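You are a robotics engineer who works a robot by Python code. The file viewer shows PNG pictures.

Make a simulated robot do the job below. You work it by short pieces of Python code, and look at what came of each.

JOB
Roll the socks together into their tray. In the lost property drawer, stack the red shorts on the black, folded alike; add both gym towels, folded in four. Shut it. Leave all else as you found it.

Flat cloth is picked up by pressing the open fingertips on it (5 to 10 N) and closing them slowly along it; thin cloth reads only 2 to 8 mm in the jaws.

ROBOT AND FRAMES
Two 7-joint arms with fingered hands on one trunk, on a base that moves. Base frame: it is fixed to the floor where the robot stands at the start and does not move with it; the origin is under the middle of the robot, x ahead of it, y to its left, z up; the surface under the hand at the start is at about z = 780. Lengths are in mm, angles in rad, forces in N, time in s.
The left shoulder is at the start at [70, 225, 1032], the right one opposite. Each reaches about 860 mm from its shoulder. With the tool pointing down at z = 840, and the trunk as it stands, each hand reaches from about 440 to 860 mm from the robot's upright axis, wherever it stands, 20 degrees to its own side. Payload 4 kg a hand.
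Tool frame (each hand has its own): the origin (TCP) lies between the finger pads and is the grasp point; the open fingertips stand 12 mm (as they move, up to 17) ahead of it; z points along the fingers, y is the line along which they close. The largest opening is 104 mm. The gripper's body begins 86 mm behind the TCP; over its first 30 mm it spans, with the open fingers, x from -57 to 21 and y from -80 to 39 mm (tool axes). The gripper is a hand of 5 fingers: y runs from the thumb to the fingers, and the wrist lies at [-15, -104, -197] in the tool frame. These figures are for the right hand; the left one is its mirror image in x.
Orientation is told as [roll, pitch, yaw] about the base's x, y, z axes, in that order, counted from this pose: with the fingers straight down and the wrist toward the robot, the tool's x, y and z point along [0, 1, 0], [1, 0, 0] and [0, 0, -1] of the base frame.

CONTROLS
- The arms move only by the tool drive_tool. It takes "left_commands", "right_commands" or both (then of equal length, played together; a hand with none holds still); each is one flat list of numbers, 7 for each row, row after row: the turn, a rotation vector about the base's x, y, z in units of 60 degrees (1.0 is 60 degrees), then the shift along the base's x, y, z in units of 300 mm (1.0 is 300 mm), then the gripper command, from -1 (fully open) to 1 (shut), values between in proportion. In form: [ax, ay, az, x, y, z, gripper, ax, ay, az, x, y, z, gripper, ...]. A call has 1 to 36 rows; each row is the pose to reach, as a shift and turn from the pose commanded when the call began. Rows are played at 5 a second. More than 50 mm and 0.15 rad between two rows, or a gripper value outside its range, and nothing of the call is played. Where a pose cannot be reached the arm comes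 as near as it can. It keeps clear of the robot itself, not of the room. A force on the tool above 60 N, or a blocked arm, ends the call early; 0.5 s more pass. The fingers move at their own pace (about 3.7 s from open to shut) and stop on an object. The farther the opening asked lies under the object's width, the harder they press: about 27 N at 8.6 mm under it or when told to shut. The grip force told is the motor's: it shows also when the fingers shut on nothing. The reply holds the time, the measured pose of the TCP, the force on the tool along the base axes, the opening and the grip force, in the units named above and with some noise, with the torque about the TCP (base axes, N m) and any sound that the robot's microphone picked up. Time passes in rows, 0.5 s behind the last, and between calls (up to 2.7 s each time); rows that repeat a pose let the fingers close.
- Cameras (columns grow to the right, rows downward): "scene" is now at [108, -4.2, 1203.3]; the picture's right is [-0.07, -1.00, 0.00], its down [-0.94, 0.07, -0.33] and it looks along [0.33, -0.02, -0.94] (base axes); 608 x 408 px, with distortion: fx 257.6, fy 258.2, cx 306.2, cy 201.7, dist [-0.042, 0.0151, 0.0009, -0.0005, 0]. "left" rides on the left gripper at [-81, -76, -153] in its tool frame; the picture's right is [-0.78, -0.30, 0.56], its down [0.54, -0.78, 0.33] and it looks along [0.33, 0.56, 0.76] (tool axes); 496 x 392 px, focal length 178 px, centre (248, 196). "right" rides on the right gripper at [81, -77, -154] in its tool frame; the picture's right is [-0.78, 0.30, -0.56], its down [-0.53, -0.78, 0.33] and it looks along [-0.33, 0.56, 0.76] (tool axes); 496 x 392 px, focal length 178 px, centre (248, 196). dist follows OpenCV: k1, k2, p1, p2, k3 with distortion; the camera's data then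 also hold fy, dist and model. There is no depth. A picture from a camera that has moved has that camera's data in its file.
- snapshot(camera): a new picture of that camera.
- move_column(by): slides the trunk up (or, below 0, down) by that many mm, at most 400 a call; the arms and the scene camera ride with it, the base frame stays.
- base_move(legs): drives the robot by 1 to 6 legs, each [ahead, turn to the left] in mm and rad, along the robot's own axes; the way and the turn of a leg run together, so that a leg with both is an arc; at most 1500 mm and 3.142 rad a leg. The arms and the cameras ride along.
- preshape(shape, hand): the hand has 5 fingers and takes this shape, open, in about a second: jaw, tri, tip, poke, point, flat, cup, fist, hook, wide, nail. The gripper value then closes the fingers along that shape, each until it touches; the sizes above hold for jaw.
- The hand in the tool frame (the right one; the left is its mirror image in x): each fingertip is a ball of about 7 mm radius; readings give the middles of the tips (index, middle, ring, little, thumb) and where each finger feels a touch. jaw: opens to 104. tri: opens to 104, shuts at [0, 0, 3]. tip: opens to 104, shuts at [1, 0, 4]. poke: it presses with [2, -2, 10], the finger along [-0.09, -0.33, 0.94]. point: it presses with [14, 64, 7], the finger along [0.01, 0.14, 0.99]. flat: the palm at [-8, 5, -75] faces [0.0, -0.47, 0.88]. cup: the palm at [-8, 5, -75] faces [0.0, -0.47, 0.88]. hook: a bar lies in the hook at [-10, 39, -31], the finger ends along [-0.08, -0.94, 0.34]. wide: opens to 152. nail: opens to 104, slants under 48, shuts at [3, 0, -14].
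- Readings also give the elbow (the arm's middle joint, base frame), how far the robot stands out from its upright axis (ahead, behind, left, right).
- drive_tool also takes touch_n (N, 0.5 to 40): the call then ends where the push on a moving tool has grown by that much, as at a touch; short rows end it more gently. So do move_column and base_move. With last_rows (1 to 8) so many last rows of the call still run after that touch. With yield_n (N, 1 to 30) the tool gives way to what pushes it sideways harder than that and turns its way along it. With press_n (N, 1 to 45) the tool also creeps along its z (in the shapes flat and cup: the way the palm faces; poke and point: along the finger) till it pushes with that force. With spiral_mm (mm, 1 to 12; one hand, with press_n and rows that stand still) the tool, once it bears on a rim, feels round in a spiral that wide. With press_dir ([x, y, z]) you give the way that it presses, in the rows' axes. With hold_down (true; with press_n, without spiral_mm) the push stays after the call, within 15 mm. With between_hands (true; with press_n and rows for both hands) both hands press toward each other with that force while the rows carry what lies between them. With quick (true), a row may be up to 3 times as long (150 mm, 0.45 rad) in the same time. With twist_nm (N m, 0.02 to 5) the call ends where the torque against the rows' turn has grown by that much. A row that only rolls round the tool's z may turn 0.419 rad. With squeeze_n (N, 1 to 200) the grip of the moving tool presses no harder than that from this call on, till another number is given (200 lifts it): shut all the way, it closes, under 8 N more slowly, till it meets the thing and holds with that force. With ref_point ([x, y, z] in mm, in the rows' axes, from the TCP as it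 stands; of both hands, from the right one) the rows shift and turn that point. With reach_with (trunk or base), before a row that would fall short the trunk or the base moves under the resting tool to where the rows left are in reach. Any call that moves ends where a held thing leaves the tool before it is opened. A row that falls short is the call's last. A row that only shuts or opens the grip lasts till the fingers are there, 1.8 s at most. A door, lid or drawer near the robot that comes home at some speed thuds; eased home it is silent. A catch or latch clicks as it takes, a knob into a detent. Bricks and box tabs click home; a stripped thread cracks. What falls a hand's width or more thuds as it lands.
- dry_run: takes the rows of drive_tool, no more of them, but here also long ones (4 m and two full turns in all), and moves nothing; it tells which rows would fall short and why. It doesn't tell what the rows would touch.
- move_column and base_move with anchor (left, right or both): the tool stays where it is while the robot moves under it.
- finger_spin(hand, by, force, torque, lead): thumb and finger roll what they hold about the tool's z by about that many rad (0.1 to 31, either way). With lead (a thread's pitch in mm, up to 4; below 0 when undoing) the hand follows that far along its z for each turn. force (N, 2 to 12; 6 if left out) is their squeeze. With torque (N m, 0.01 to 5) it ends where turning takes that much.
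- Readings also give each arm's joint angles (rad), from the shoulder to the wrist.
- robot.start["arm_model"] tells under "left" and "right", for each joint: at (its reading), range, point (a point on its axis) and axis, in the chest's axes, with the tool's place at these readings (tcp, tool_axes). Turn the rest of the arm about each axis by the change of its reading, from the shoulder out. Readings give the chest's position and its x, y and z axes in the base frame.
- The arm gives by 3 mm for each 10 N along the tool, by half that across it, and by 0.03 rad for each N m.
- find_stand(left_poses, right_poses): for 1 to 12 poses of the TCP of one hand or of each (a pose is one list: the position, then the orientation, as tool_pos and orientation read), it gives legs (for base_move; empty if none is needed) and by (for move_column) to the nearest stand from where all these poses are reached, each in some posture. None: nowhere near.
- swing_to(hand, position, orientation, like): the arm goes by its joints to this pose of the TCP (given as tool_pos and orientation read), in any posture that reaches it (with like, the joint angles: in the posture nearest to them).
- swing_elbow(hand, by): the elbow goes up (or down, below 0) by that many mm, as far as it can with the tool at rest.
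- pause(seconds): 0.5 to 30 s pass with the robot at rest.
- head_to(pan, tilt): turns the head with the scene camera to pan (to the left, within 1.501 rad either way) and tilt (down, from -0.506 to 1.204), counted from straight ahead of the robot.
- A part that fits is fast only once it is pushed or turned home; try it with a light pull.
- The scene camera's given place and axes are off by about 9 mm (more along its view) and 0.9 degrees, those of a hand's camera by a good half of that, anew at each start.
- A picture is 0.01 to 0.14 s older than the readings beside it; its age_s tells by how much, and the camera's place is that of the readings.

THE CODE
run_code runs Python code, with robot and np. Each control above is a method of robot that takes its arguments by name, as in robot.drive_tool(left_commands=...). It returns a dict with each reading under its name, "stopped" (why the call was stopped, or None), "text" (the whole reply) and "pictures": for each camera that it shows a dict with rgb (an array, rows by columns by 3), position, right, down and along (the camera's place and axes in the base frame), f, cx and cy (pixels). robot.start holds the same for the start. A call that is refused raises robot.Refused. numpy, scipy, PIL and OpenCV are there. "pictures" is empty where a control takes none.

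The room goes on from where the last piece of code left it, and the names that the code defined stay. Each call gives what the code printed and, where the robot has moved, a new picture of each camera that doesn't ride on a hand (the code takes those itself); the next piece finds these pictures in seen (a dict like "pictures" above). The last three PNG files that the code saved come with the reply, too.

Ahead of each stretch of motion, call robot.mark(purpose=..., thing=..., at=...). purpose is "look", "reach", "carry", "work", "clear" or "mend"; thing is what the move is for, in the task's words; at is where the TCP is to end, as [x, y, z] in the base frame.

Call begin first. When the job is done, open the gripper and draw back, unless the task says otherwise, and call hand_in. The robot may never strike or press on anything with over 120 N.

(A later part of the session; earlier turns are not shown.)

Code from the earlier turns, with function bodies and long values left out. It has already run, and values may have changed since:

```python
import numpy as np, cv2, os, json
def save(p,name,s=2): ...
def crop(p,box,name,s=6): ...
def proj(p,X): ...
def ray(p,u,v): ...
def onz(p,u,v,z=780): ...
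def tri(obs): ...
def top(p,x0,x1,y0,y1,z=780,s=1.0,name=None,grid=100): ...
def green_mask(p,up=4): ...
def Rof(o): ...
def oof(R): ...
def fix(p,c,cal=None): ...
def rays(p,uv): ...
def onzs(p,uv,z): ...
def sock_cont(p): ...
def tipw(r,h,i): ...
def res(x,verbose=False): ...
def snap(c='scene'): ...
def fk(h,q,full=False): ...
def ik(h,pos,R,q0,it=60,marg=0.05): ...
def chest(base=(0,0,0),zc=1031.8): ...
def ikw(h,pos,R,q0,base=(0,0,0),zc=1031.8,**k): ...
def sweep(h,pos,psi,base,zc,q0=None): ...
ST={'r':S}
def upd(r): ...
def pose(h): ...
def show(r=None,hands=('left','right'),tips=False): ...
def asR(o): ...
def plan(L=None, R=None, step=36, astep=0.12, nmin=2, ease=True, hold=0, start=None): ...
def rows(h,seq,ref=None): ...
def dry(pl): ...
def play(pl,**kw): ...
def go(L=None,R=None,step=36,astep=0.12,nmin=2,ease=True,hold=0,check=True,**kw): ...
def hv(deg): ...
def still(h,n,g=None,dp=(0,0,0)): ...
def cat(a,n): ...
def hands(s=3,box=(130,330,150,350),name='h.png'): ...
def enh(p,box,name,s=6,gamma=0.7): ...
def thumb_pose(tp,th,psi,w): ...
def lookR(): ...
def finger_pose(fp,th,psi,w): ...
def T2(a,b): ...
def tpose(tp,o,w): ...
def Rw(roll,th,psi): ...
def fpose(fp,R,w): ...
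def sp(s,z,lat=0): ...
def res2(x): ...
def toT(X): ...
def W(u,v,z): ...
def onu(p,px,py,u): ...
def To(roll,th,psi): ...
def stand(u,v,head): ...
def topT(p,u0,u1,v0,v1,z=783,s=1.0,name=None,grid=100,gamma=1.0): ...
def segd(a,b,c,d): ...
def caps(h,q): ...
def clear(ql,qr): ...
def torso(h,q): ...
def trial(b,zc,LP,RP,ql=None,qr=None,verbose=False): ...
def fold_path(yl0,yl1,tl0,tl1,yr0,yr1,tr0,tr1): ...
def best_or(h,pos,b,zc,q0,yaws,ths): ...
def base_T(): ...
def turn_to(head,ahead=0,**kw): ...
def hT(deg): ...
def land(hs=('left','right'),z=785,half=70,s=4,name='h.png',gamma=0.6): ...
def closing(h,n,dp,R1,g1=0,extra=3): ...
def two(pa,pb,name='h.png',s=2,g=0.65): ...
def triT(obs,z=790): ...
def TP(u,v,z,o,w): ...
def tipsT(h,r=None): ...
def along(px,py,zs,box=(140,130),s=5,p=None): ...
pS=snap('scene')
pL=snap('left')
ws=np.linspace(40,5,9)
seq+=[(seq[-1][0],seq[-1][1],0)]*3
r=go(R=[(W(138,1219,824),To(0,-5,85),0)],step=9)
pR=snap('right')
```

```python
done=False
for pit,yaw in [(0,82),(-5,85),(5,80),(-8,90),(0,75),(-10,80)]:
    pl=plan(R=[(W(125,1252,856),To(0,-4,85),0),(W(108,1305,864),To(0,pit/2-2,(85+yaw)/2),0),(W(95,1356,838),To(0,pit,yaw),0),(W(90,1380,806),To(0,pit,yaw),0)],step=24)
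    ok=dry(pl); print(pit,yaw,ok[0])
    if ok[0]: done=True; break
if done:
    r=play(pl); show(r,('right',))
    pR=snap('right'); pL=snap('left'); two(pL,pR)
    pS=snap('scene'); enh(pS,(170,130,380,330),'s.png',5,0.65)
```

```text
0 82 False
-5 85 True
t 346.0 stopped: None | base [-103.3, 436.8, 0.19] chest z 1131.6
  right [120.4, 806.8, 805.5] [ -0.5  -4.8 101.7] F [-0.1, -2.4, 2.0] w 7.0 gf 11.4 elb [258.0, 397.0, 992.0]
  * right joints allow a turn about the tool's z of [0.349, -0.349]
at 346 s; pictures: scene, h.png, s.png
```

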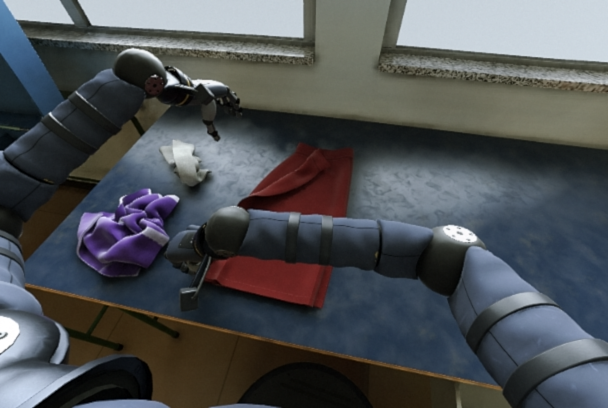

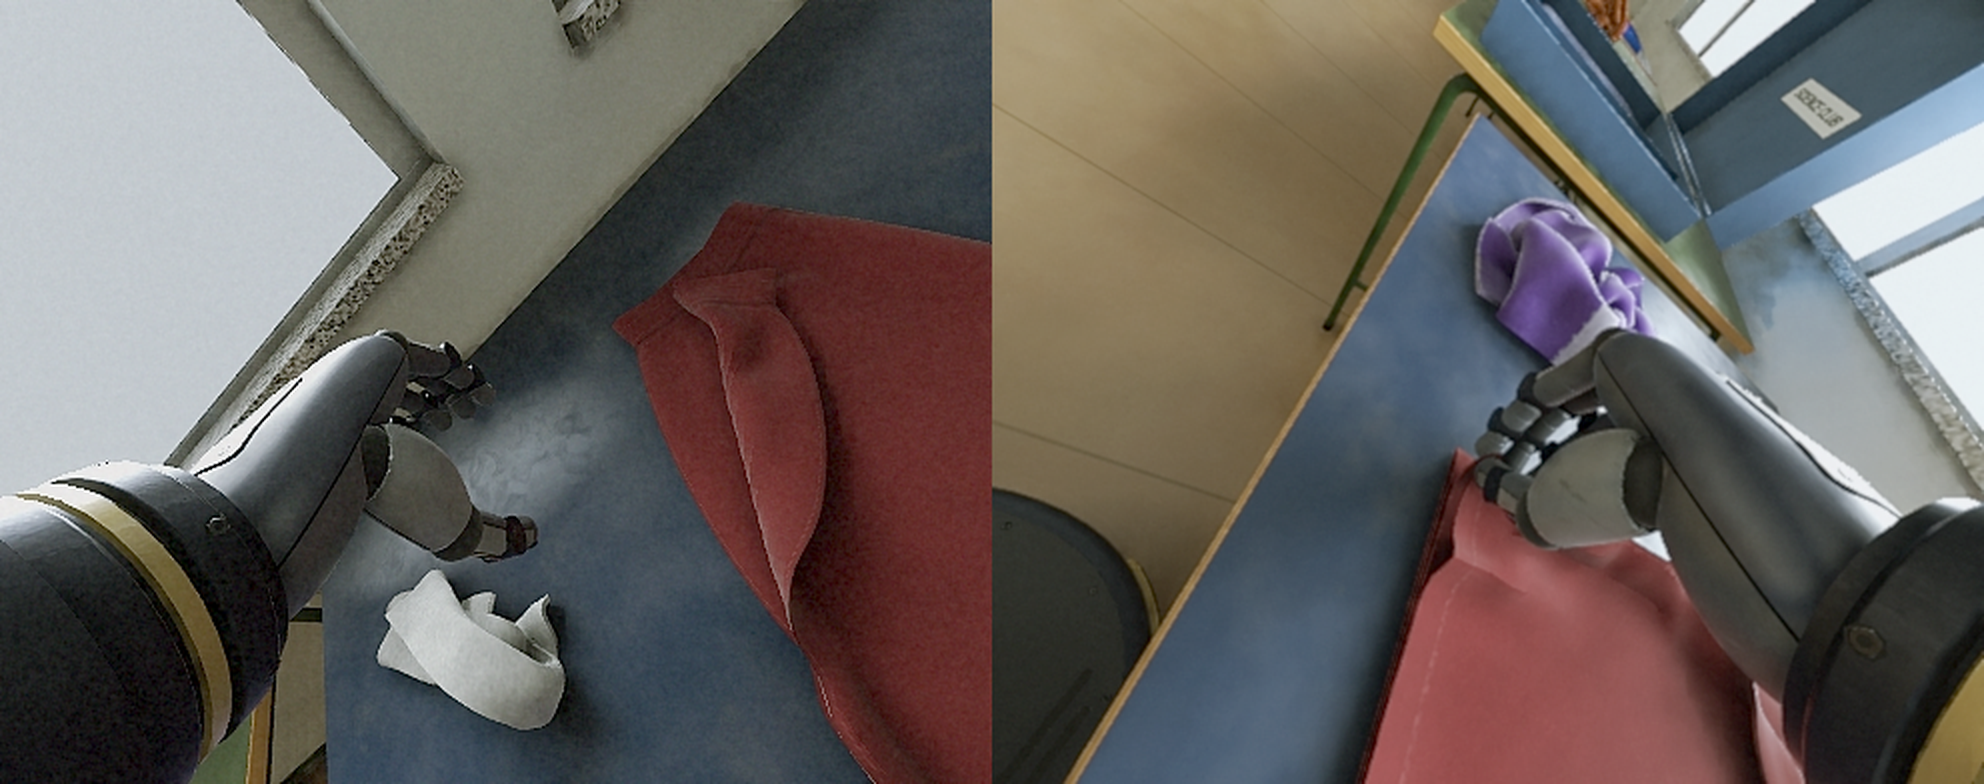

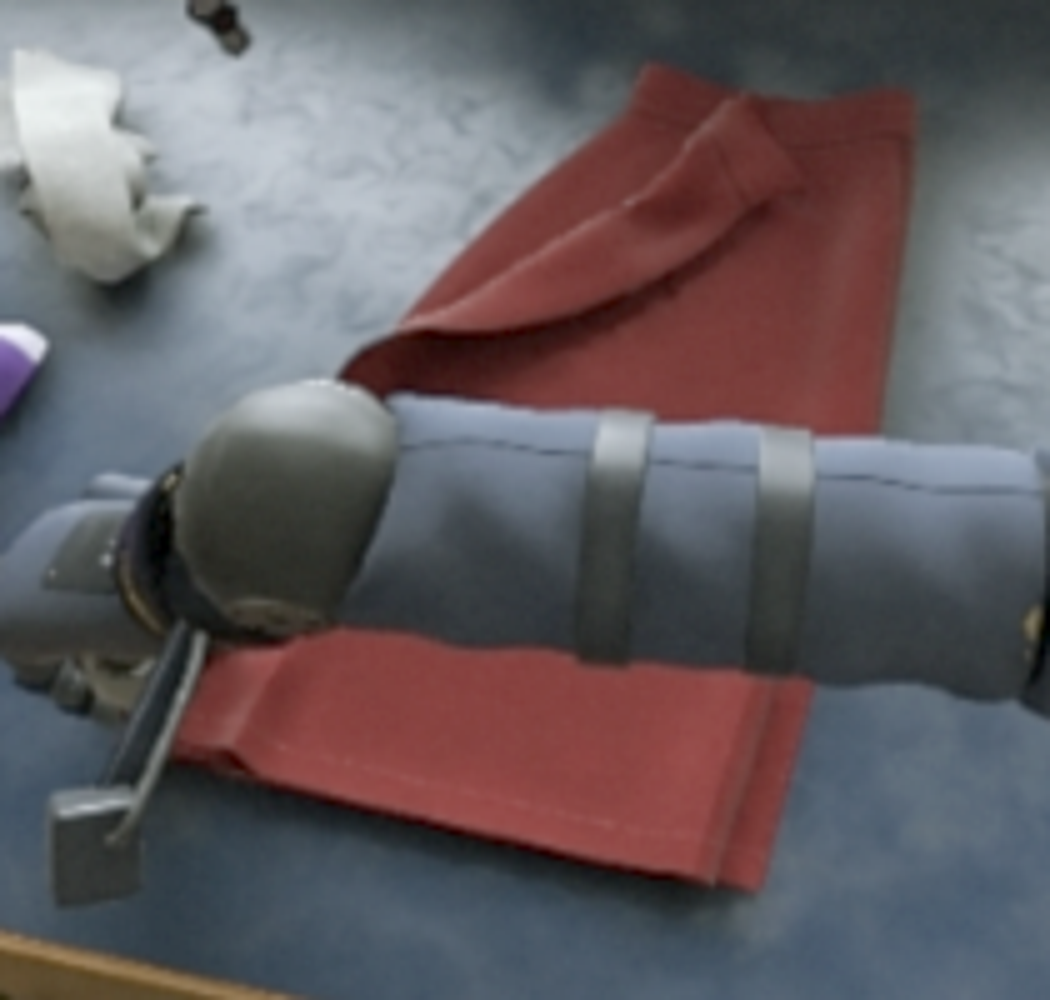

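```python
o=To(0,-5,85)
robot.mark(purpose="reach",thing="folded-in waist corner of the red shorts",at=[float(a) for a in TP(418,1128,826,To(0,-35,50),46)[0]])
r=play({'right':[(W(90,1381+1.0*i,807+2*i),o,32) for i in range(4)]})
r=go(R=[(W(96,1375,850),To(0,-8,82),40),TP(260,1200,875,To(0,-28,62),46),TP(416,1126,826,To(0,-35,50),46)],step=40); show(r,('right',))
pS=snap('scene'); pR=snap('right'); pL=snap('left')
topT(pS,0,650,950,1500,z=790,s=1.6,name='t.png',gamma=0.7)
enh(pL,(300,90,496,330),'h2.png',4,0.55)
enh(pR,(100,130,360,392),'h.png',4,0.65)
```

```text
t 350.3 stopped: None | base [-103.4, 436.8, 0.19] chest z 1131.1
  right [513.8, 678.6, 845.5] [  0.3 -34.8  66.5] F [-0.8, -0.5, 1.4] w 45.5 gf 0.1 elb [319.0, 218.0, 1021.0]
  * right joints allow a turn about the tool's z of [0.0, 0.0]
at 350 s; pictures: scene, t.png, h2.png, h.png
```

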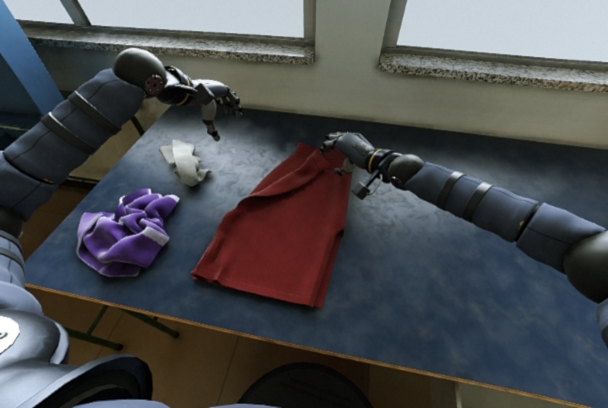

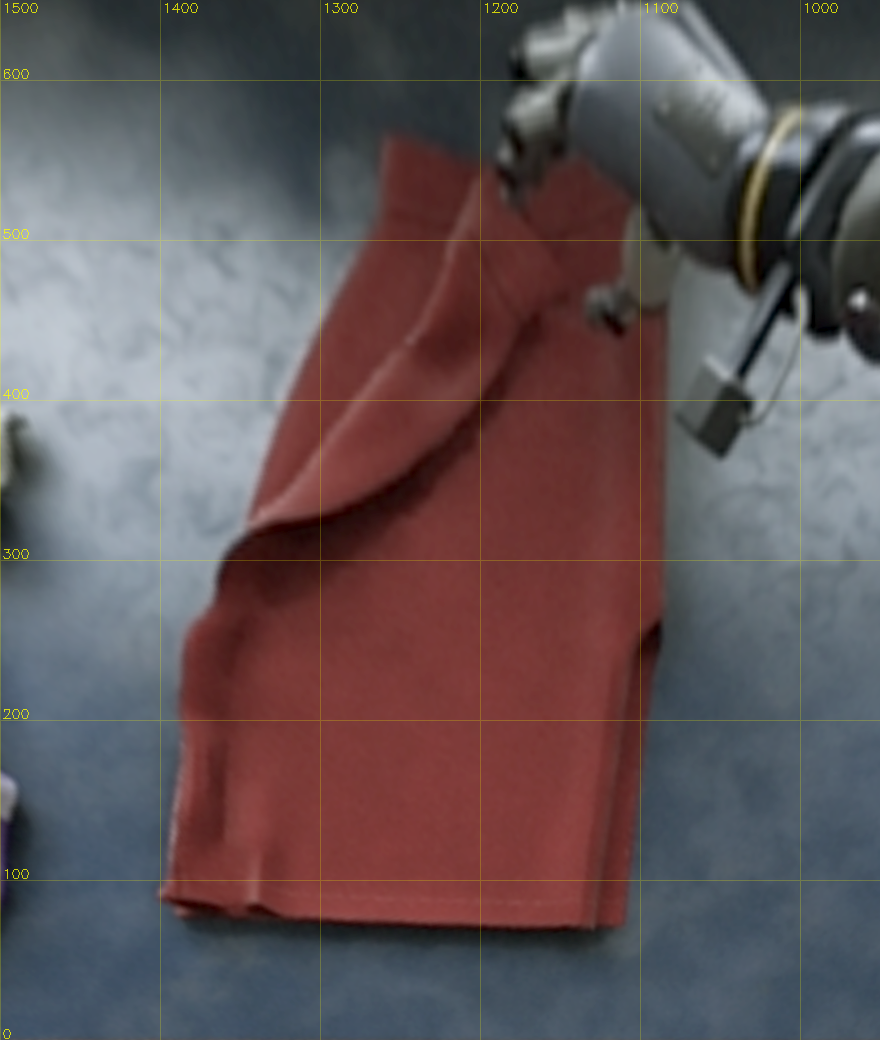

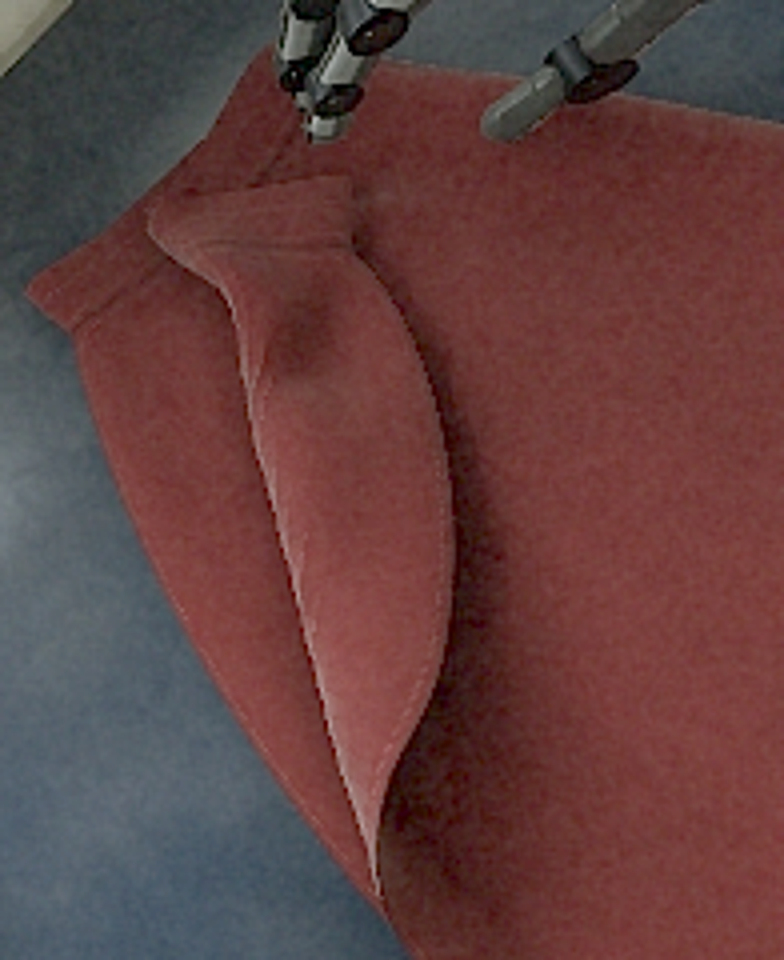

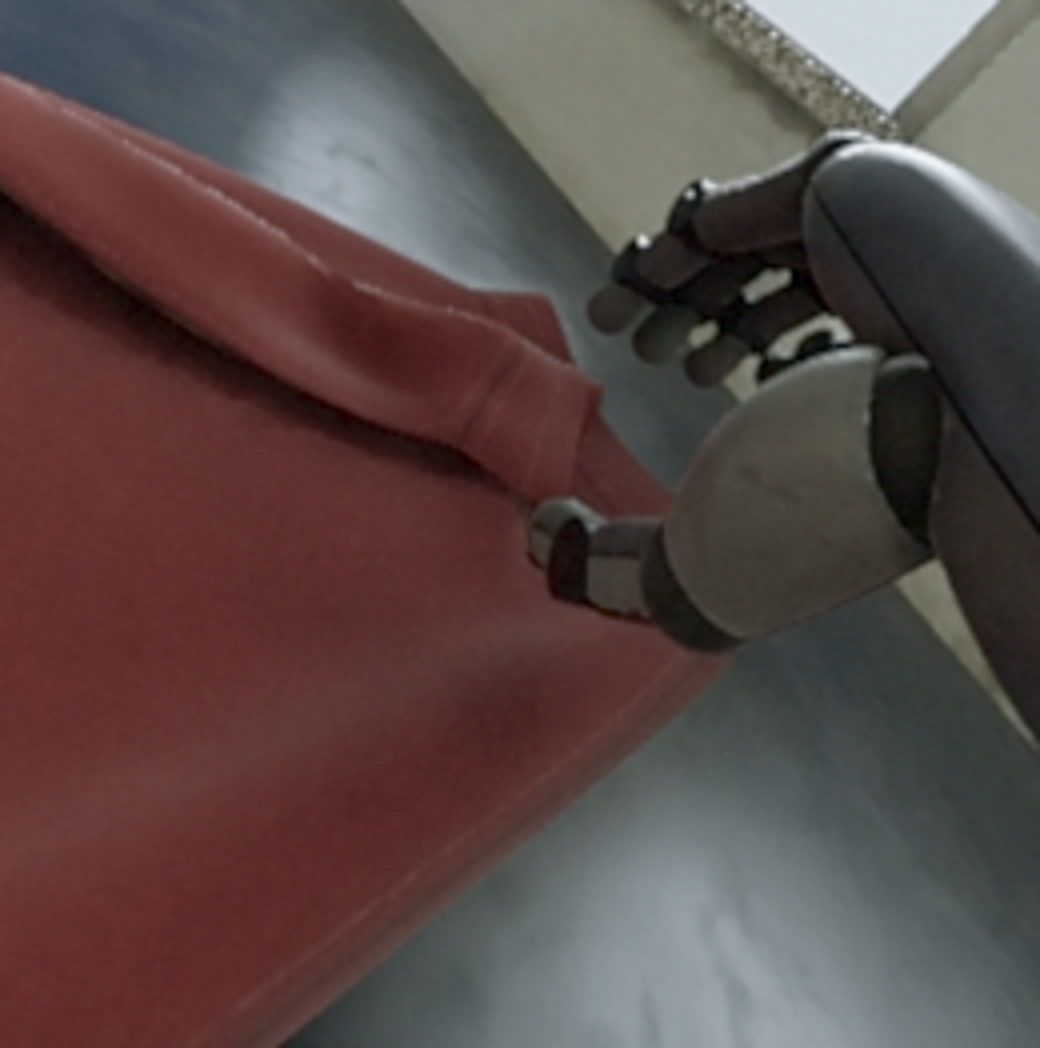

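```python
def triP(obs):
    A=np.zeros((3,3)); b=np.zeros(3); L=[]
    for p,(x0,y0),s,(px,py) in obs:
        o=np.array(p['position'],float); X=onz(p,x0+px/s-0.5,y0+py/s-0.5,700); d=X-o; d/=np.linalg.norm(d)
        M=np.eye(3)-np.outer(d,d); A+=M; b+=M@o; L.append((o,M))
    X=np.linalg.solve(A,b)
    return np.round(toT(X),1),[round(float(np.linalg.norm(M@(X-o))),1) for o,M in L]
print(triP([(pR,(100,130),4,(455,445)),(pL,(300,90),4,(352,246))]))
print(triP([(pR,(100,130),4,(560,515)),(pL,(300,90),4,(350,178))]))
print(triP([(pR,(100,130),4,(548,297)),(pL,(300,90),4,(27,292))]))
print(triP([(pR,(100,130),4,(598,388)),(pL,(300,90),4,(155,205))]))
print(triP([(pR,(100,130),4,(555,530)),(pL,(300,90),4,(500,122))]), tipsT('right')[4])
```

```text
(array([ 435.2, 1174.1,  800.7]), [0.9, 0.9])
(array([ 460.6, 1144.7,  800. ]), [0.4, 0.4])
(array([ 553.7, 1256. ,  795.2]), [2.0, 2.0])
(array([ 522.8, 1189.9,  805.1]), [0.4, 0.4])
(array([ 416.1, 1129. ,  828.8]), [0.6, 0.6]) [414.9, 1125.8, 825.0]
at 350 s; pictures: none, as the robot has not moved
```

```python
o=To(0,-35,50)
r=go(R=[TP(424,1148,803,o,44),TP(429,1154,794.8,o,42),TP(451,1175,795.5,o,40)],step=11); show(r,('right',)); print(tipsT('right'))
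pR=snap('right'); pL=snap('left')
enh(pL,(330,90,450,210),'h2.png',6,0.55)
enh(pR,(170,170,330,330),'h.png',5,0.6)
```

```text
t 352.5 stopped: None | base [-103.4, 436.8, 0.19] chest z 1131.2
  right [532.6, 733.2, 812.7] [ -0.1 -35.2  66.7] F [-1.4, -2.2, 1.1] w 40.6 gf 0.1 elb [319.0, 306.0, 1048.0]
  * right joints allow a turn about the tool's z of [0.0, -0.524]
[[475.6, 1213.6, 824.4], [488.7, 1202.7, 825.5], [501.2, 1190.7, 828.3], [509.2, 1176.6, 839.9], [451.2, 1174.8, 793.8]]
at 353 s; pictures: scene, h2.png, h.png
```

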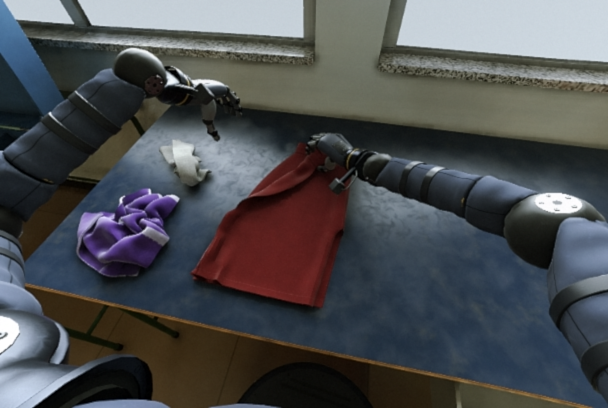

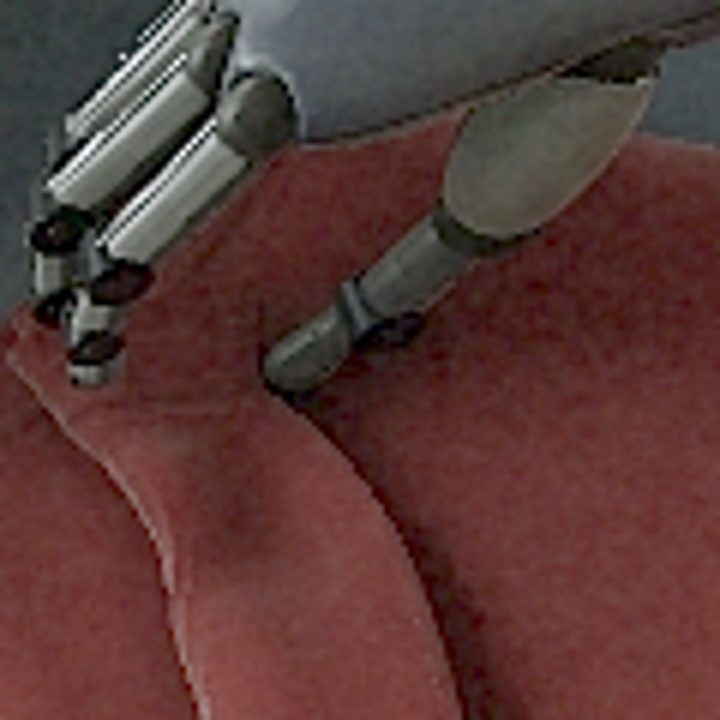

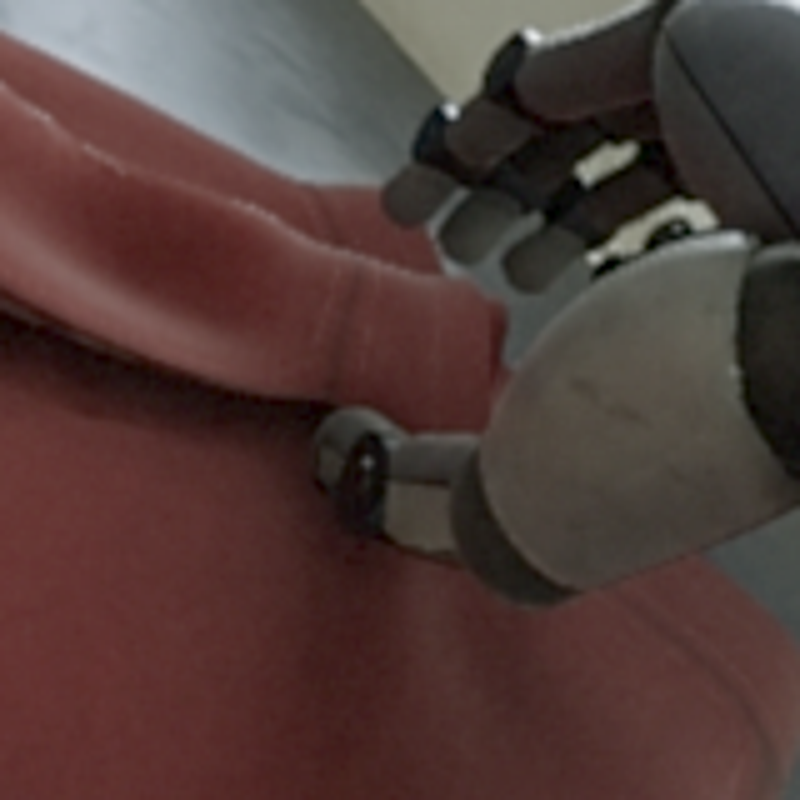

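```python
robot.mark(purpose="work",thing="turn the waist corner of the red shorts outward",at=[float(a) for a in W(533,1258,808)])
for pit in (-10,-14,-18,-22):
    o=To(0,pit,46)
    seq=[TP(451,1175,794.5,To(0,-35+(pit+35)*(i+1)/4,50-(i+1)),40-1*i) for i in range(4)]
    seq+=[TP(451+0.7*i,1175+0.7*i,794.2,o,w) for i,w in enumerate(np.linspace(33,5,8))]
    seq+=[(seq[-1][0],seq[-1][1],0)]*3
    ok=dry({'right':seq}); print(pit,ok)
    if ok[0]: break
if ok[0]:
    r=play({'right':seq},squeeze_n=12); show(r,('right',),tips=True); print(tipsT('right'))
    pR=snap('right'); pL=snap('left')
    enh(pL,(320,80,450,210),'h2.png',6,0.55)
    enh(pR,(170,170,330,330),'h.png',5,0.6)
```

```text
-10 (True, 15, ['every row is in reach'])
t 356.7 stopped: None | base [-103.4, 436.8, 0.19] chest z 1129.5
  right [531.9, 728.3, 799.1] [ -0.1 -10.   62.7] F [-0.2, 0.4, 1.5] w 8.1 gf 11.4 elb [300.0, 386.0, 1109.0]
    tips [[5.3, 9.9, 4.3], [-11.5, 9.6, 3.0], [-28.6, 6.6, 1.2], [-42.6, 7.5, -12.5], [1.3, -4.5, 0.7]] q [1.555, -0.251, -2.421, 0.658, -0.4, 0.297, 2.587]
  * left_mean force [0.33, -0.28, 1.31]
  * right_mean force [-0.05, 0.48, 1.53]
  * right joints allow a turn about the tool's z of [0.0, -0.175]
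[[466.1, 1197.8, 796.6], [477.9, 1185.7, 797.8], [487.9, 1171.5, 799.1], [496.9, 1160.7, 812.8], [458.7, 1184.3, 797.6]]
at 357 s; pictures: scene, h2.png, h.png
```

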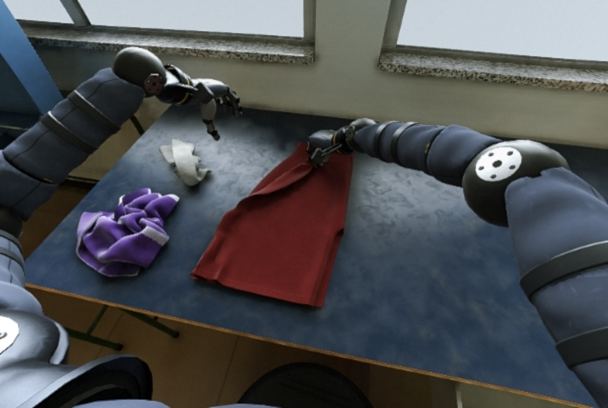

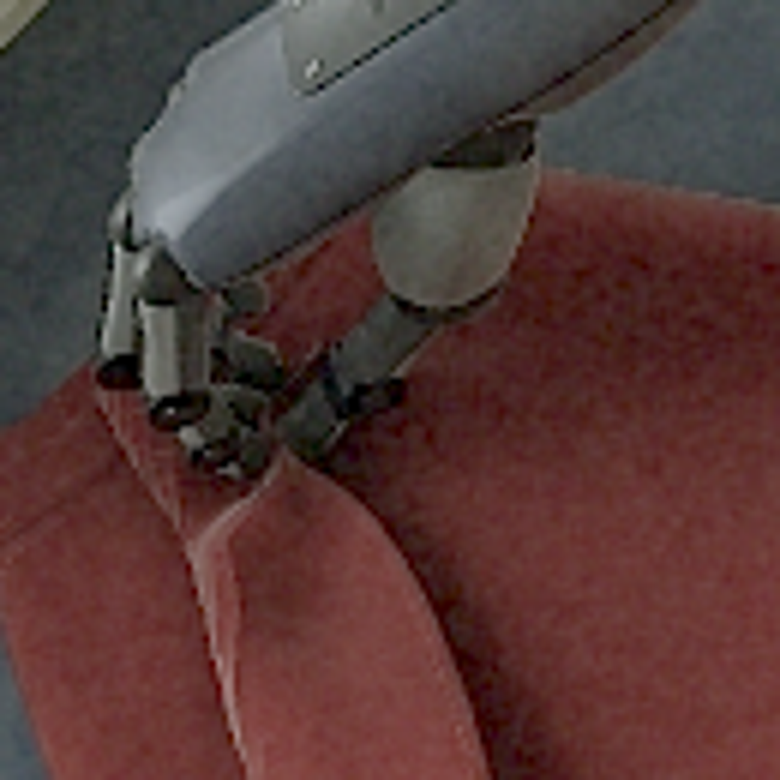

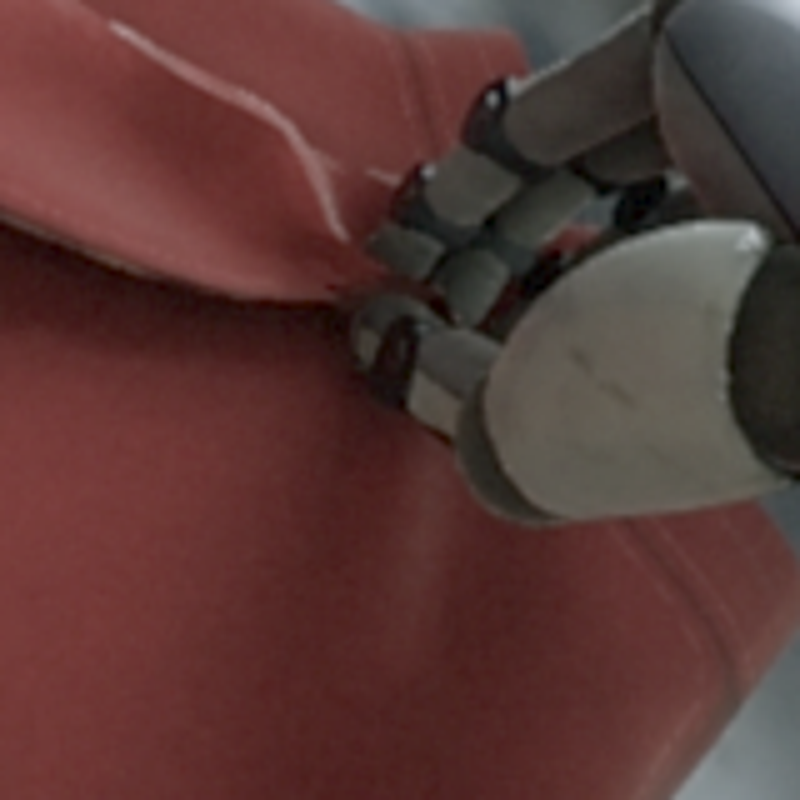

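```python
for pit,yaw in [(-15,46),(-22,46),(-28,44),(-34,42),(-38,40)]:
    pl=plan(R=[(W(469,1202,834),To(0,(-10*2+pit)/3,46),0),(W(492,1232,850),To(0,(-10+2*pit)/3,(46+yaw)/2),0),(W(513,1256,832),To(0,pit,yaw),0),(W(520,1265,810),To(0,pit,yaw),0)],step=16)
    ok=dry(pl); print(pit,yaw,ok[0])
    if ok[0]: break
if ok[0]:
    r=play(pl); show(r,('right',))
    pS=snap('scene'); pR=snap('right'); pL=snap('left')
    enh(pS,(170,110,380,330),'s.png',5,0.65)
    enh(pL,(270,80,496,330),'h2.png',4,0.55)
    enh(pR,(100,130,360,392),'h.png',4,0.65)
```

```text
-15 46 False
-22 46 False
-28 44 False
-34 42 False
-38 40 False
at 357 s; pictures: scene
```

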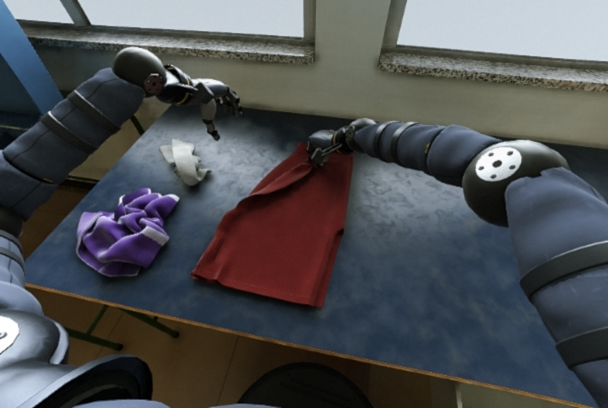

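```python
print(ok)
for pit,yaw in [(-30,46),(-35,35),(-35,25),(-42,35),(-30,55),(-45,25)]:
    pl=plan(R=[(W(467,1200,834),To(0,(-10+pit)/2,(46*2+yaw)/3),0),(W(492,1232,850),To(0,pit+3,(46+2*yaw)/3),0),(W(513,1256,832),To(0,pit,yaw),0),(W(520,1265,810),To(0,pit,yaw),0)],step=16)
    ok=dry(pl); print(pit,yaw,ok)
print(robot.start['arm_model']['right'].keys() if hasattr(robot.start['arm_model']['right'],'keys') else '')
print([j['range'] for j in robot.start['arm_model']['right']['joints']] if 'joints' in robot.start['arm_model']['right'] else robot.start['arm_model']['right'])
```

```text
(False, 11, ["right hand would fall short: row 9, 10, 11 (row 9: the arm would meet the robot's body; short by 6.0 mm and 0.017 rad; the last pose is in reach with the trunk moved by -100.0 mm; with reach_with the robot looks for a place from which the rows are in reach)"])
-30 46 (False, 11, ["right hand would fall short: row 8, 9, 10, 11 (row 8: the arm would meet the robot's body; short by 5.0 mm and 0.0 rad; the last pose is in reach with the trunk moved by -150.0 mm; with reach_with the robot looks for a place from which the rows are in reach)"])
-35 35 (False, 11, ["right hand would fall short: row 10, 11 (row 10: the arm would meet the robot's body; short by 15.0 mm and 0.0 rad; the last pose is in reach with the trunk moved by -100.0 mm; with reach_with the robot looks for a place from which the rows are in reach)"])
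-35 25 (False, 11, ["right hand would fall short: row 9, 10, 11 (row 9: the arm would meet the robot's body; short by 12.0 mm and 0.035 rad; the last pose is in reach with the trunk moved by -100.0 mm; with reach_with the robot looks for a place from which the rows are in reach)"])
-42 35 (False, 11, ["right hand would fall short: row 10, 11 (row 10: the arm would meet the robot's body; short by 13.0 mm and 0.0 rad; the last pose is in reach with the trunk moved by -50.0 mm; with reach_with the robot looks for a place from which the rows are in reach)"])
-30 55 (False, 11, ['right hand would fall short: row 8, 9, 10, 11 (row 8: the arm is stretched; short by 17.0 mm and 0.035 rad; no clear posture reaches the last pose from here; it does with the base 100.0 mm ahead and 0.0 to the left and the trunk moved by -150.0; with reach_with the robot looks for a place from which the rows are in reach)'])
-45 25 (False, 11, ["right hand would fall short: row 9, 10, 11 (row 9: the arm would meet the robot's body; short by 4.0 mm and 0.017 rad; the last pose is in reach with the trunk moved by -100.0 mm; with reach_with the robot looks for a place from which the rows are in reach)"])
dict_keys(['at', 'range', 'point', 'axis', 'slides', 'tcp', 'tool_axes'])
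{'at': [1.25, 0.96744, -1.02503, 1.96699, 0.99833, -1.48946, 0.87563], 'range': [[-1.15192, 2.96706], [-0.40143, 2.56563], [-2.56563, 2.56563], [0.03491, 2.51327], [-2.86234, 2.86234], [-2.00713, 2.00713], [-3.00197, 3.00197]], 'point': [[69.8, -155.0, 0.1], [69.8, -225.0, 0.1], [123.1, -306.5, -17.6], [264.2, -487.0, -53.5], [336.0, -422.6, -23.1], [453.9, -261.3, 44.1], [487.0, -261.3, 0.2]], 'axis': [[0.0, -1.0, 0.0], [-0.3151, 0.0, -0.9491], [0.5385, -0.8234, -0.1788], [-0.1363, -0.2946, 0.9459], [0.5592, 0.7652, 0.3189], [0.6135, -0.6407, 0.4616], [0.6011, -0.0002, -0.7992]], 'slides': [False, False, False, False, False, False, False], 'tcp': [558.2, -246.3, -153.2], 'tool_axes': [[0.0003, 1.0, 0.0001], [1.0, -0.0003, -0.0009], [-0.0009, 0.0001, -1.0]]}
at 357 s; pictures: scene
```

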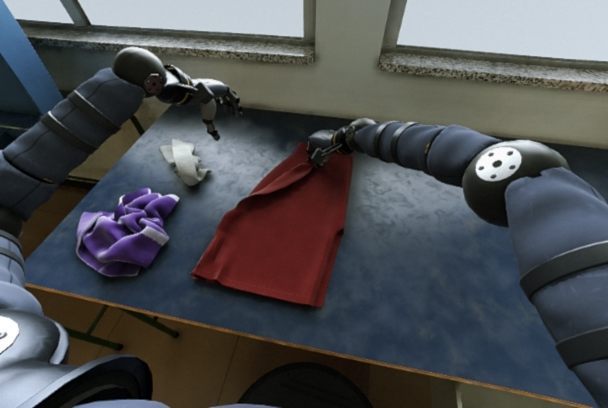

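```python
r=turn_to(10,anchor='right'); show(r); print(base_T())
print(np.round(toT(pose('right')[0]),1))
for pit,yaw in [(-12,46),(-18,46),(-24,44),(-30,42)]:
    pl=plan(R=[(W(469,1202,834),To(0,(-10*2+pit)/3,46),0),(W(492,1232,850),To(0,(-10+2*pit)/3,(46+yaw)/2),0),(W(513,1256,832),To(0,pit,yaw),0),(W(520,1265,810),To(0,pit,yaw),0)],step=16)
    ok=dry(pl); print(pit,yaw,ok[0])
    if ok[0]: break
if ok[0]:
    r=play(pl); show(r,('right',))
    pS=snap('scene'); pR=snap('right'); pL=snap('left')
    topT(pS,0,650,950,1500,z=790,s=1.6,name='t.png',gamma=0.7)
    two(pL,pR)
```

```text
base (np.float64(-227.7), np.float64(1094.9), np.float64(7.1)) None
t 359.8 stopped: None | base [-103.4, 443.1, 0.414] chest z 1130.0
  left [291.1, 1018.1, 950.4] [-0.1 -9.9 14.3] F [1.8, -0.6, -0.1] w 69.3 gf 0.1 elb [-141.0, 991.0, 1031.0]
  right [532.9, 726.3, 799.1] [ -0.1 -10.3  62.6] F [-1.5, 0.6, 1.1] w 6.4 gf 12.1 elb [355.0, 389.0, 1167.0]
  * cut short leg 1
(np.float64(-227.7), np.float64(1094.9), np.float64(7.1))
[ 463.1 1184.3  799.1]
-12 46 True
t 362.7 stopped: None | base [-103.4, 443.1, 0.414] chest z 1132.2
  right [563.5, 819.3, 809.8] [  0.1 -12.1  62.5] F [-0.4, -1.0, 0.0] w 6.1 gf 11.6 elb [294.0, 475.0, 1056.0]
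  * right joints allow a turn about the tool's z of [0.0, 0.0]
at 363 s; pictures: scene, t.png, h.png
```

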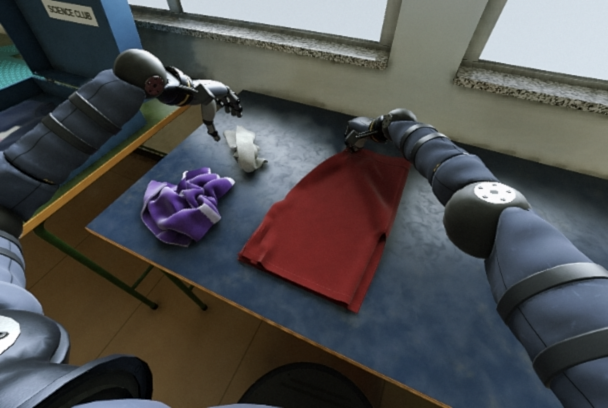

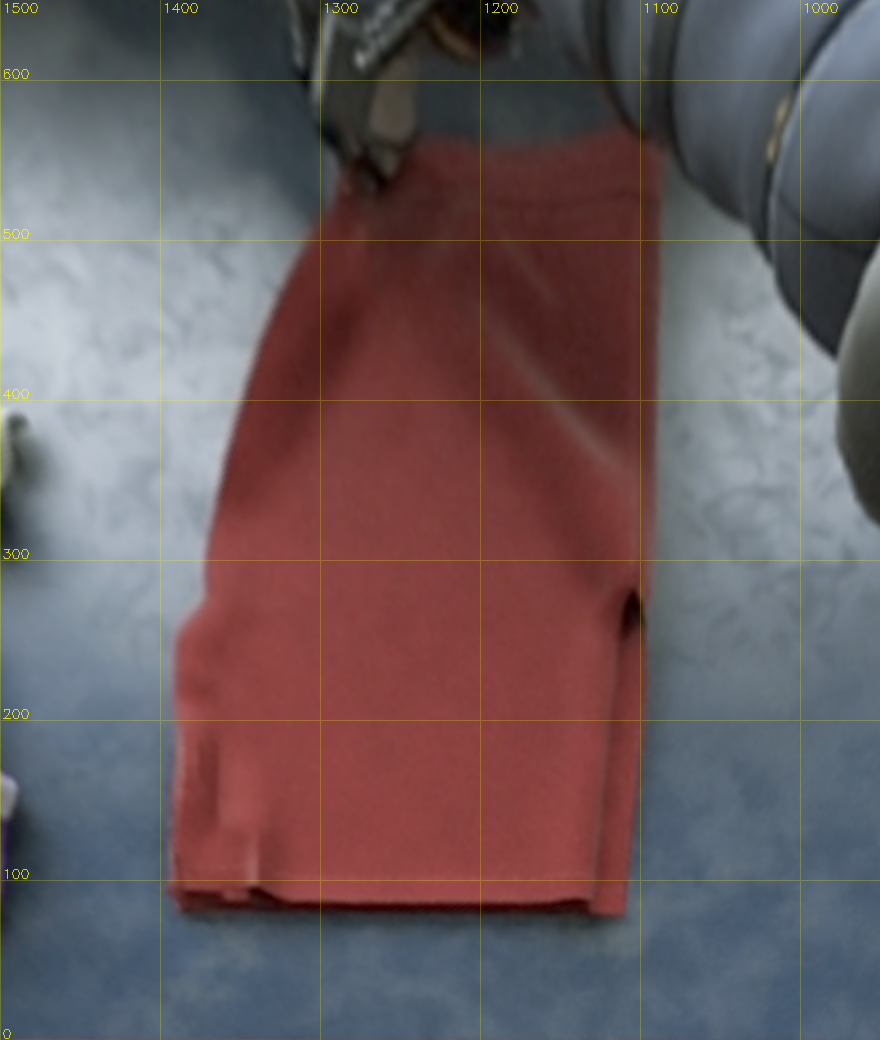

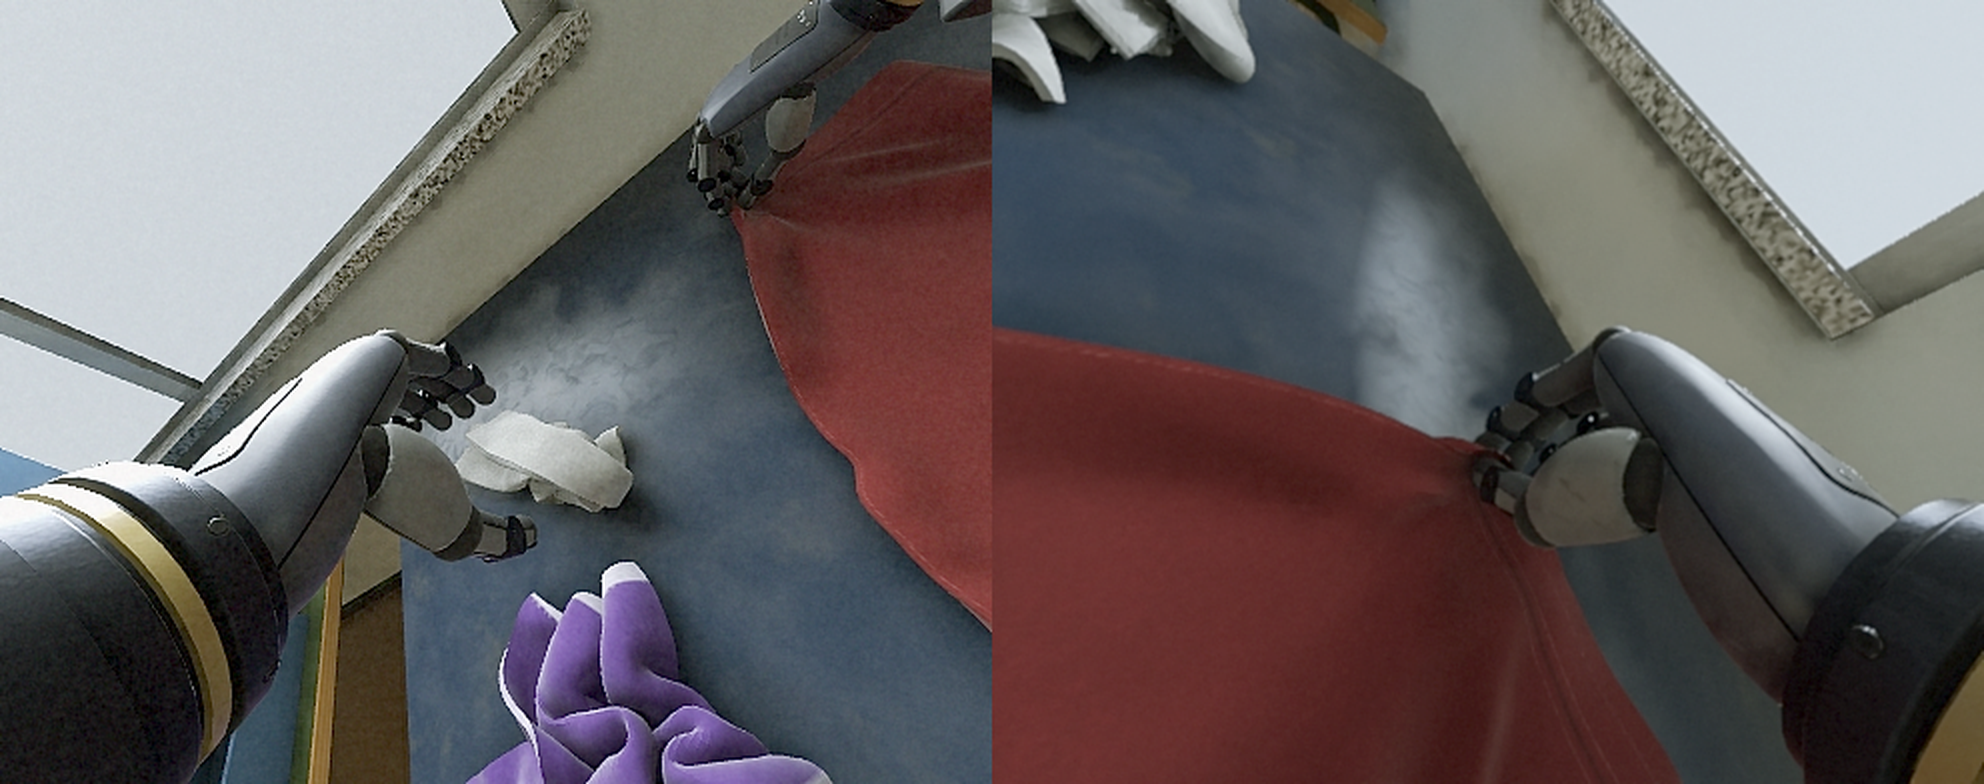

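```python
robot.mark(purpose="clear",thing="red shorts",at=[float(a) for a in W(400,1130,900)])
o=To(0,-12,46)
r=play({'right':[(W(520+0.7*i,1265+0.7*i,811+2*i),o,32) for i in range(4)]})
r=go(R=[(W(515,1258,855),To(0,-14,44),45),(W(330,1110,905),To(0,-8,22),70)],
     L=[(W(320,1520,950),To(0,-10,-5),70),(W(290,1410,915),To(0,-6,-28),70)],step=40)
show(r)
pS=snap('scene')
topT(pS,0,650,950,1500,z=790,s=1.6,name='t.png',gamma=0.7)
import inspect
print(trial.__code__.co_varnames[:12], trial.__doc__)
print(robot.find_stand.__doc__ if hasattr(robot.find_stand,'__doc__') else '')
print([l for l in r['text'].split('\n') if 'stands out' in l or 'ahead' in l][:3])
print(r.keys())
```

```text
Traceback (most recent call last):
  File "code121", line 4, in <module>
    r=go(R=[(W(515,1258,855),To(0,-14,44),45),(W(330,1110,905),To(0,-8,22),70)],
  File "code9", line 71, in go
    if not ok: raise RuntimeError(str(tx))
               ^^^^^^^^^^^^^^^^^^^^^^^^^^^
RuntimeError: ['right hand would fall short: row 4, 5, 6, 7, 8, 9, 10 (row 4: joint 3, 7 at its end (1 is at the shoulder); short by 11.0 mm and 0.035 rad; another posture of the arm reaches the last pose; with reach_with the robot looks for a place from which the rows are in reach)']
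at 365 s; pictures: scene
```

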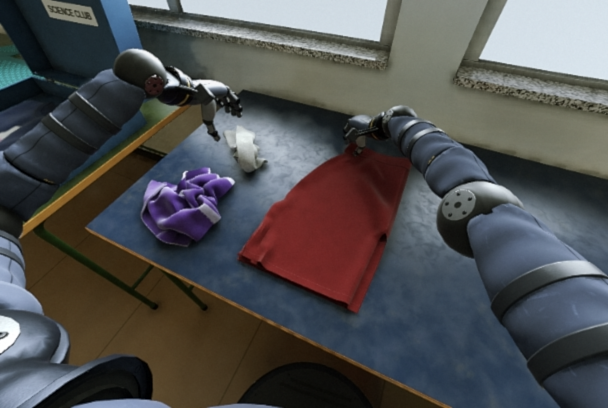

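```python
show(ST['r'],tips=True)
cands={
 'a':[(W(515,1258,855),To(0,-14,46),45),(W(330,1110,905),To(0,-8,22),70)],
 'b':[(W(517,1262,855),To(0,-30,46),45),(W(430,1170,880),To(0,-40,40),60),(W(330,1110,905),To(0,-8,22),70)],
 'c':[(W(517,1262,855),To(0,-25,55),45),(W(450,1170,870),To(0,-40,55),60),(W(330,1110,905),To(0,-8,22),70)],
 'd':[(W(517,1262,855),To(0,-25,35),45),(W(450,1200,880),To(0,-35,15),60),(W(330,1110,905),To(0,-8,22),70)],
 'e':[(W(520,1266,865),To(0,-12,46),45)],
}
for k,v in cands.items():
    print(k,dry(plan(R=v,step=40)))
```

```text
t 365.0 stopped: None | base [-103.4, 443.1, 0.414] chest z 1132.0
  left [291.0, 1018.4, 950.3] [-0.1 -9.9 14.3] F [2.5, -0.2, 0.0] w 69.3 gf 0.0 elb [-141.0, 991.0, 1033.0]
    tips [[-6.3, 41.5, 4.3], [10.3, 41.8, 3.3], [28.4, 41.9, 1.2], [41.9, 42.0, -12.1], [0.4, -43.3, 2.6]] q [0.763, 1.121, -0.543, 1.792, 1.07, -1.108, 0.305]
  right [564.3, 820.3, 815.0] [  0.  -11.9  62.5] F [0.6, -1.2, 0.3] w 32.2 gf 0.0 elb [288.0, 482.0, 1056.0]
    tips [[5.5, 22.9, 4.1], [-11.2, 23.5, 3.4], [-28.4, 24.3, -0.2], [-42.7, 25.2, -12.0], [0.3, -24.2, 2.5]] q [1.379, -0.288, -2.574, 0.113, -0.148, 0.518, 2.499]
  * right hand out of reach, approached as far as the arm can row 4 (row 4: joint 3 at its end (1 is at the shoulder); short by 4.0 mm and 0.0 rad)
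  * right joints allow a turn about the tool's z of [0.0, 0.0]
a (False, 10, ['right hand would fall short: row 5, 6, 7, 8, 9, 10 (row 5: joint 3, 7 at its end (1 is at the shoulder); short by 28.0 mm and 0.07 rad; another posture of the arm reaches the last pose; with reach_with the robot looks for a place from which the rows are in reach)'])
b (True, 14, ['every row is in reach'])
c (True, 14, ['every row is in reach'])
d (False, 12, ['right hand would fall short: row 3, 4, 5, 6, 7, 8, 9, 10, 11, 12 (row 3: joint 3, 7 at its end (1 is at the shoulder); short by 12.0 mm and 0.087 rad; another posture of the arm reaches the last pose; with reach_with the robot looks for a place from which the rows are in reach)'])
e (True, 4, ['every row is in reach'])
at 365 s; pictures: scene
```

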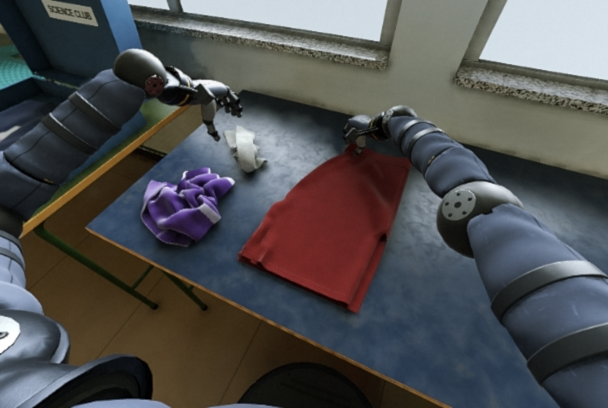

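```python
r=go(R=[(W(517,1262,855),To(0,-30,46),45),(W(430,1170,880),To(0,-40,40),60),(W(290,1120,900),To(0,-8,18),70)],
     L=[(W(315,1520,950),To(0,-10,-5),70),(W(300,1470,935),To(0,-8,-15),70),(W(265,1385,905),To(0,-6,-32),70)],step=40)
show(r,tips=True)
pS=snap('scene')
topT(pS,0,650,950,1500,z=790,s=1.6,name='t.png',gamma=0.7)
print(r['text'][-900:])
```

```text
t 368.3 stopped: None | base [-103.4, 443.1, 0.414] chest z 1132.6
  left [286.0, 860.9, 905.2] [  0.2  -6.2 -15.3] F [2.2, -0.7, 0.4] w 69.3 gf 0.0 elb [-121.0, 980.0, 1005.0]
    tips [[-6.3, 41.5, 4.3], [10.3, 41.8, 3.3], [28.4, 41.9, 1.2], [41.9, 42.0, -12.1], [0.4, -43.3, 2.6]] q [0.717, 1.019, -0.639, 1.993, 1.216, -1.115, 0.044]
  right [385.5, 614.1, 900.4] [ 0.  -8.2 34.7] F [-0.1, -0.5, 0.5] w 69.3 gf 0.1 elb [364.0, 271.0, 1239.0]
    tips [[6.2, 42.2, 4.2], [-10.7, 42.4, 4.2], [-27.1, 42.4, -0.5], [-43.1, 43.6, -13.2], [-0.4, -42.0, 2.6]] q [1.96, 0.422, -2.175, 2.091, 0.764, -1.042, 1.838]
  * left joints allow a turn about the tool's z of [3.142, -2.618]
  * right joints allow a turn about the tool's z of [1.745, -0.873]
216, -1.115, 0.044]
left_elbow: [-121.0, 980.0, 1005.0]
right_tool_pos: [385.5, 614.1, 900.4]
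right_orientation: [0.0, -0.143, 0.606]
right_force: [-0.1, -0.5, 0.5]
right_moment: [0.07, 0.07, -0.01]
right_grip_width: 69.3
right_grip_force: 0.1
right_shape: jaw
right_fingertips: [[6.2, 42.2, 4.2], [-10.7, 42.4, 4.2], [-27.1, 42.4, -0.5], [-43.1, 43.6, -13.2], [-0.4, -42.0, 2.6]]
right_joint angles: [1.96, 0.422, -2.175, 2.091, 0.764, -1.042, 1.838]
right_elbow: [364.0, 271.0, 1239.0]
left joints allow a turn about the tool's z of: [3.142, -2.618]
right joints allow a turn about the tool's z of: [1.745, -0.873]
trunk travel left (down, up): [-627.0, 313.0]
robot x, y, heading: [-103.4, 443.1, 0.414]
stands out: [600.0, 270.0, 580.0, 420.0]
chest position: [-103.6, 441.5, 1132.6]
chest axes: [[0.9143, 0.405, -0.0001], [-0.405, 0.9143, 0.0], [0.0001, 0.0, 1.0]]
head pan, tilt: [0.278, 0.902]
at 368 s; pictures: scene, t.png
```

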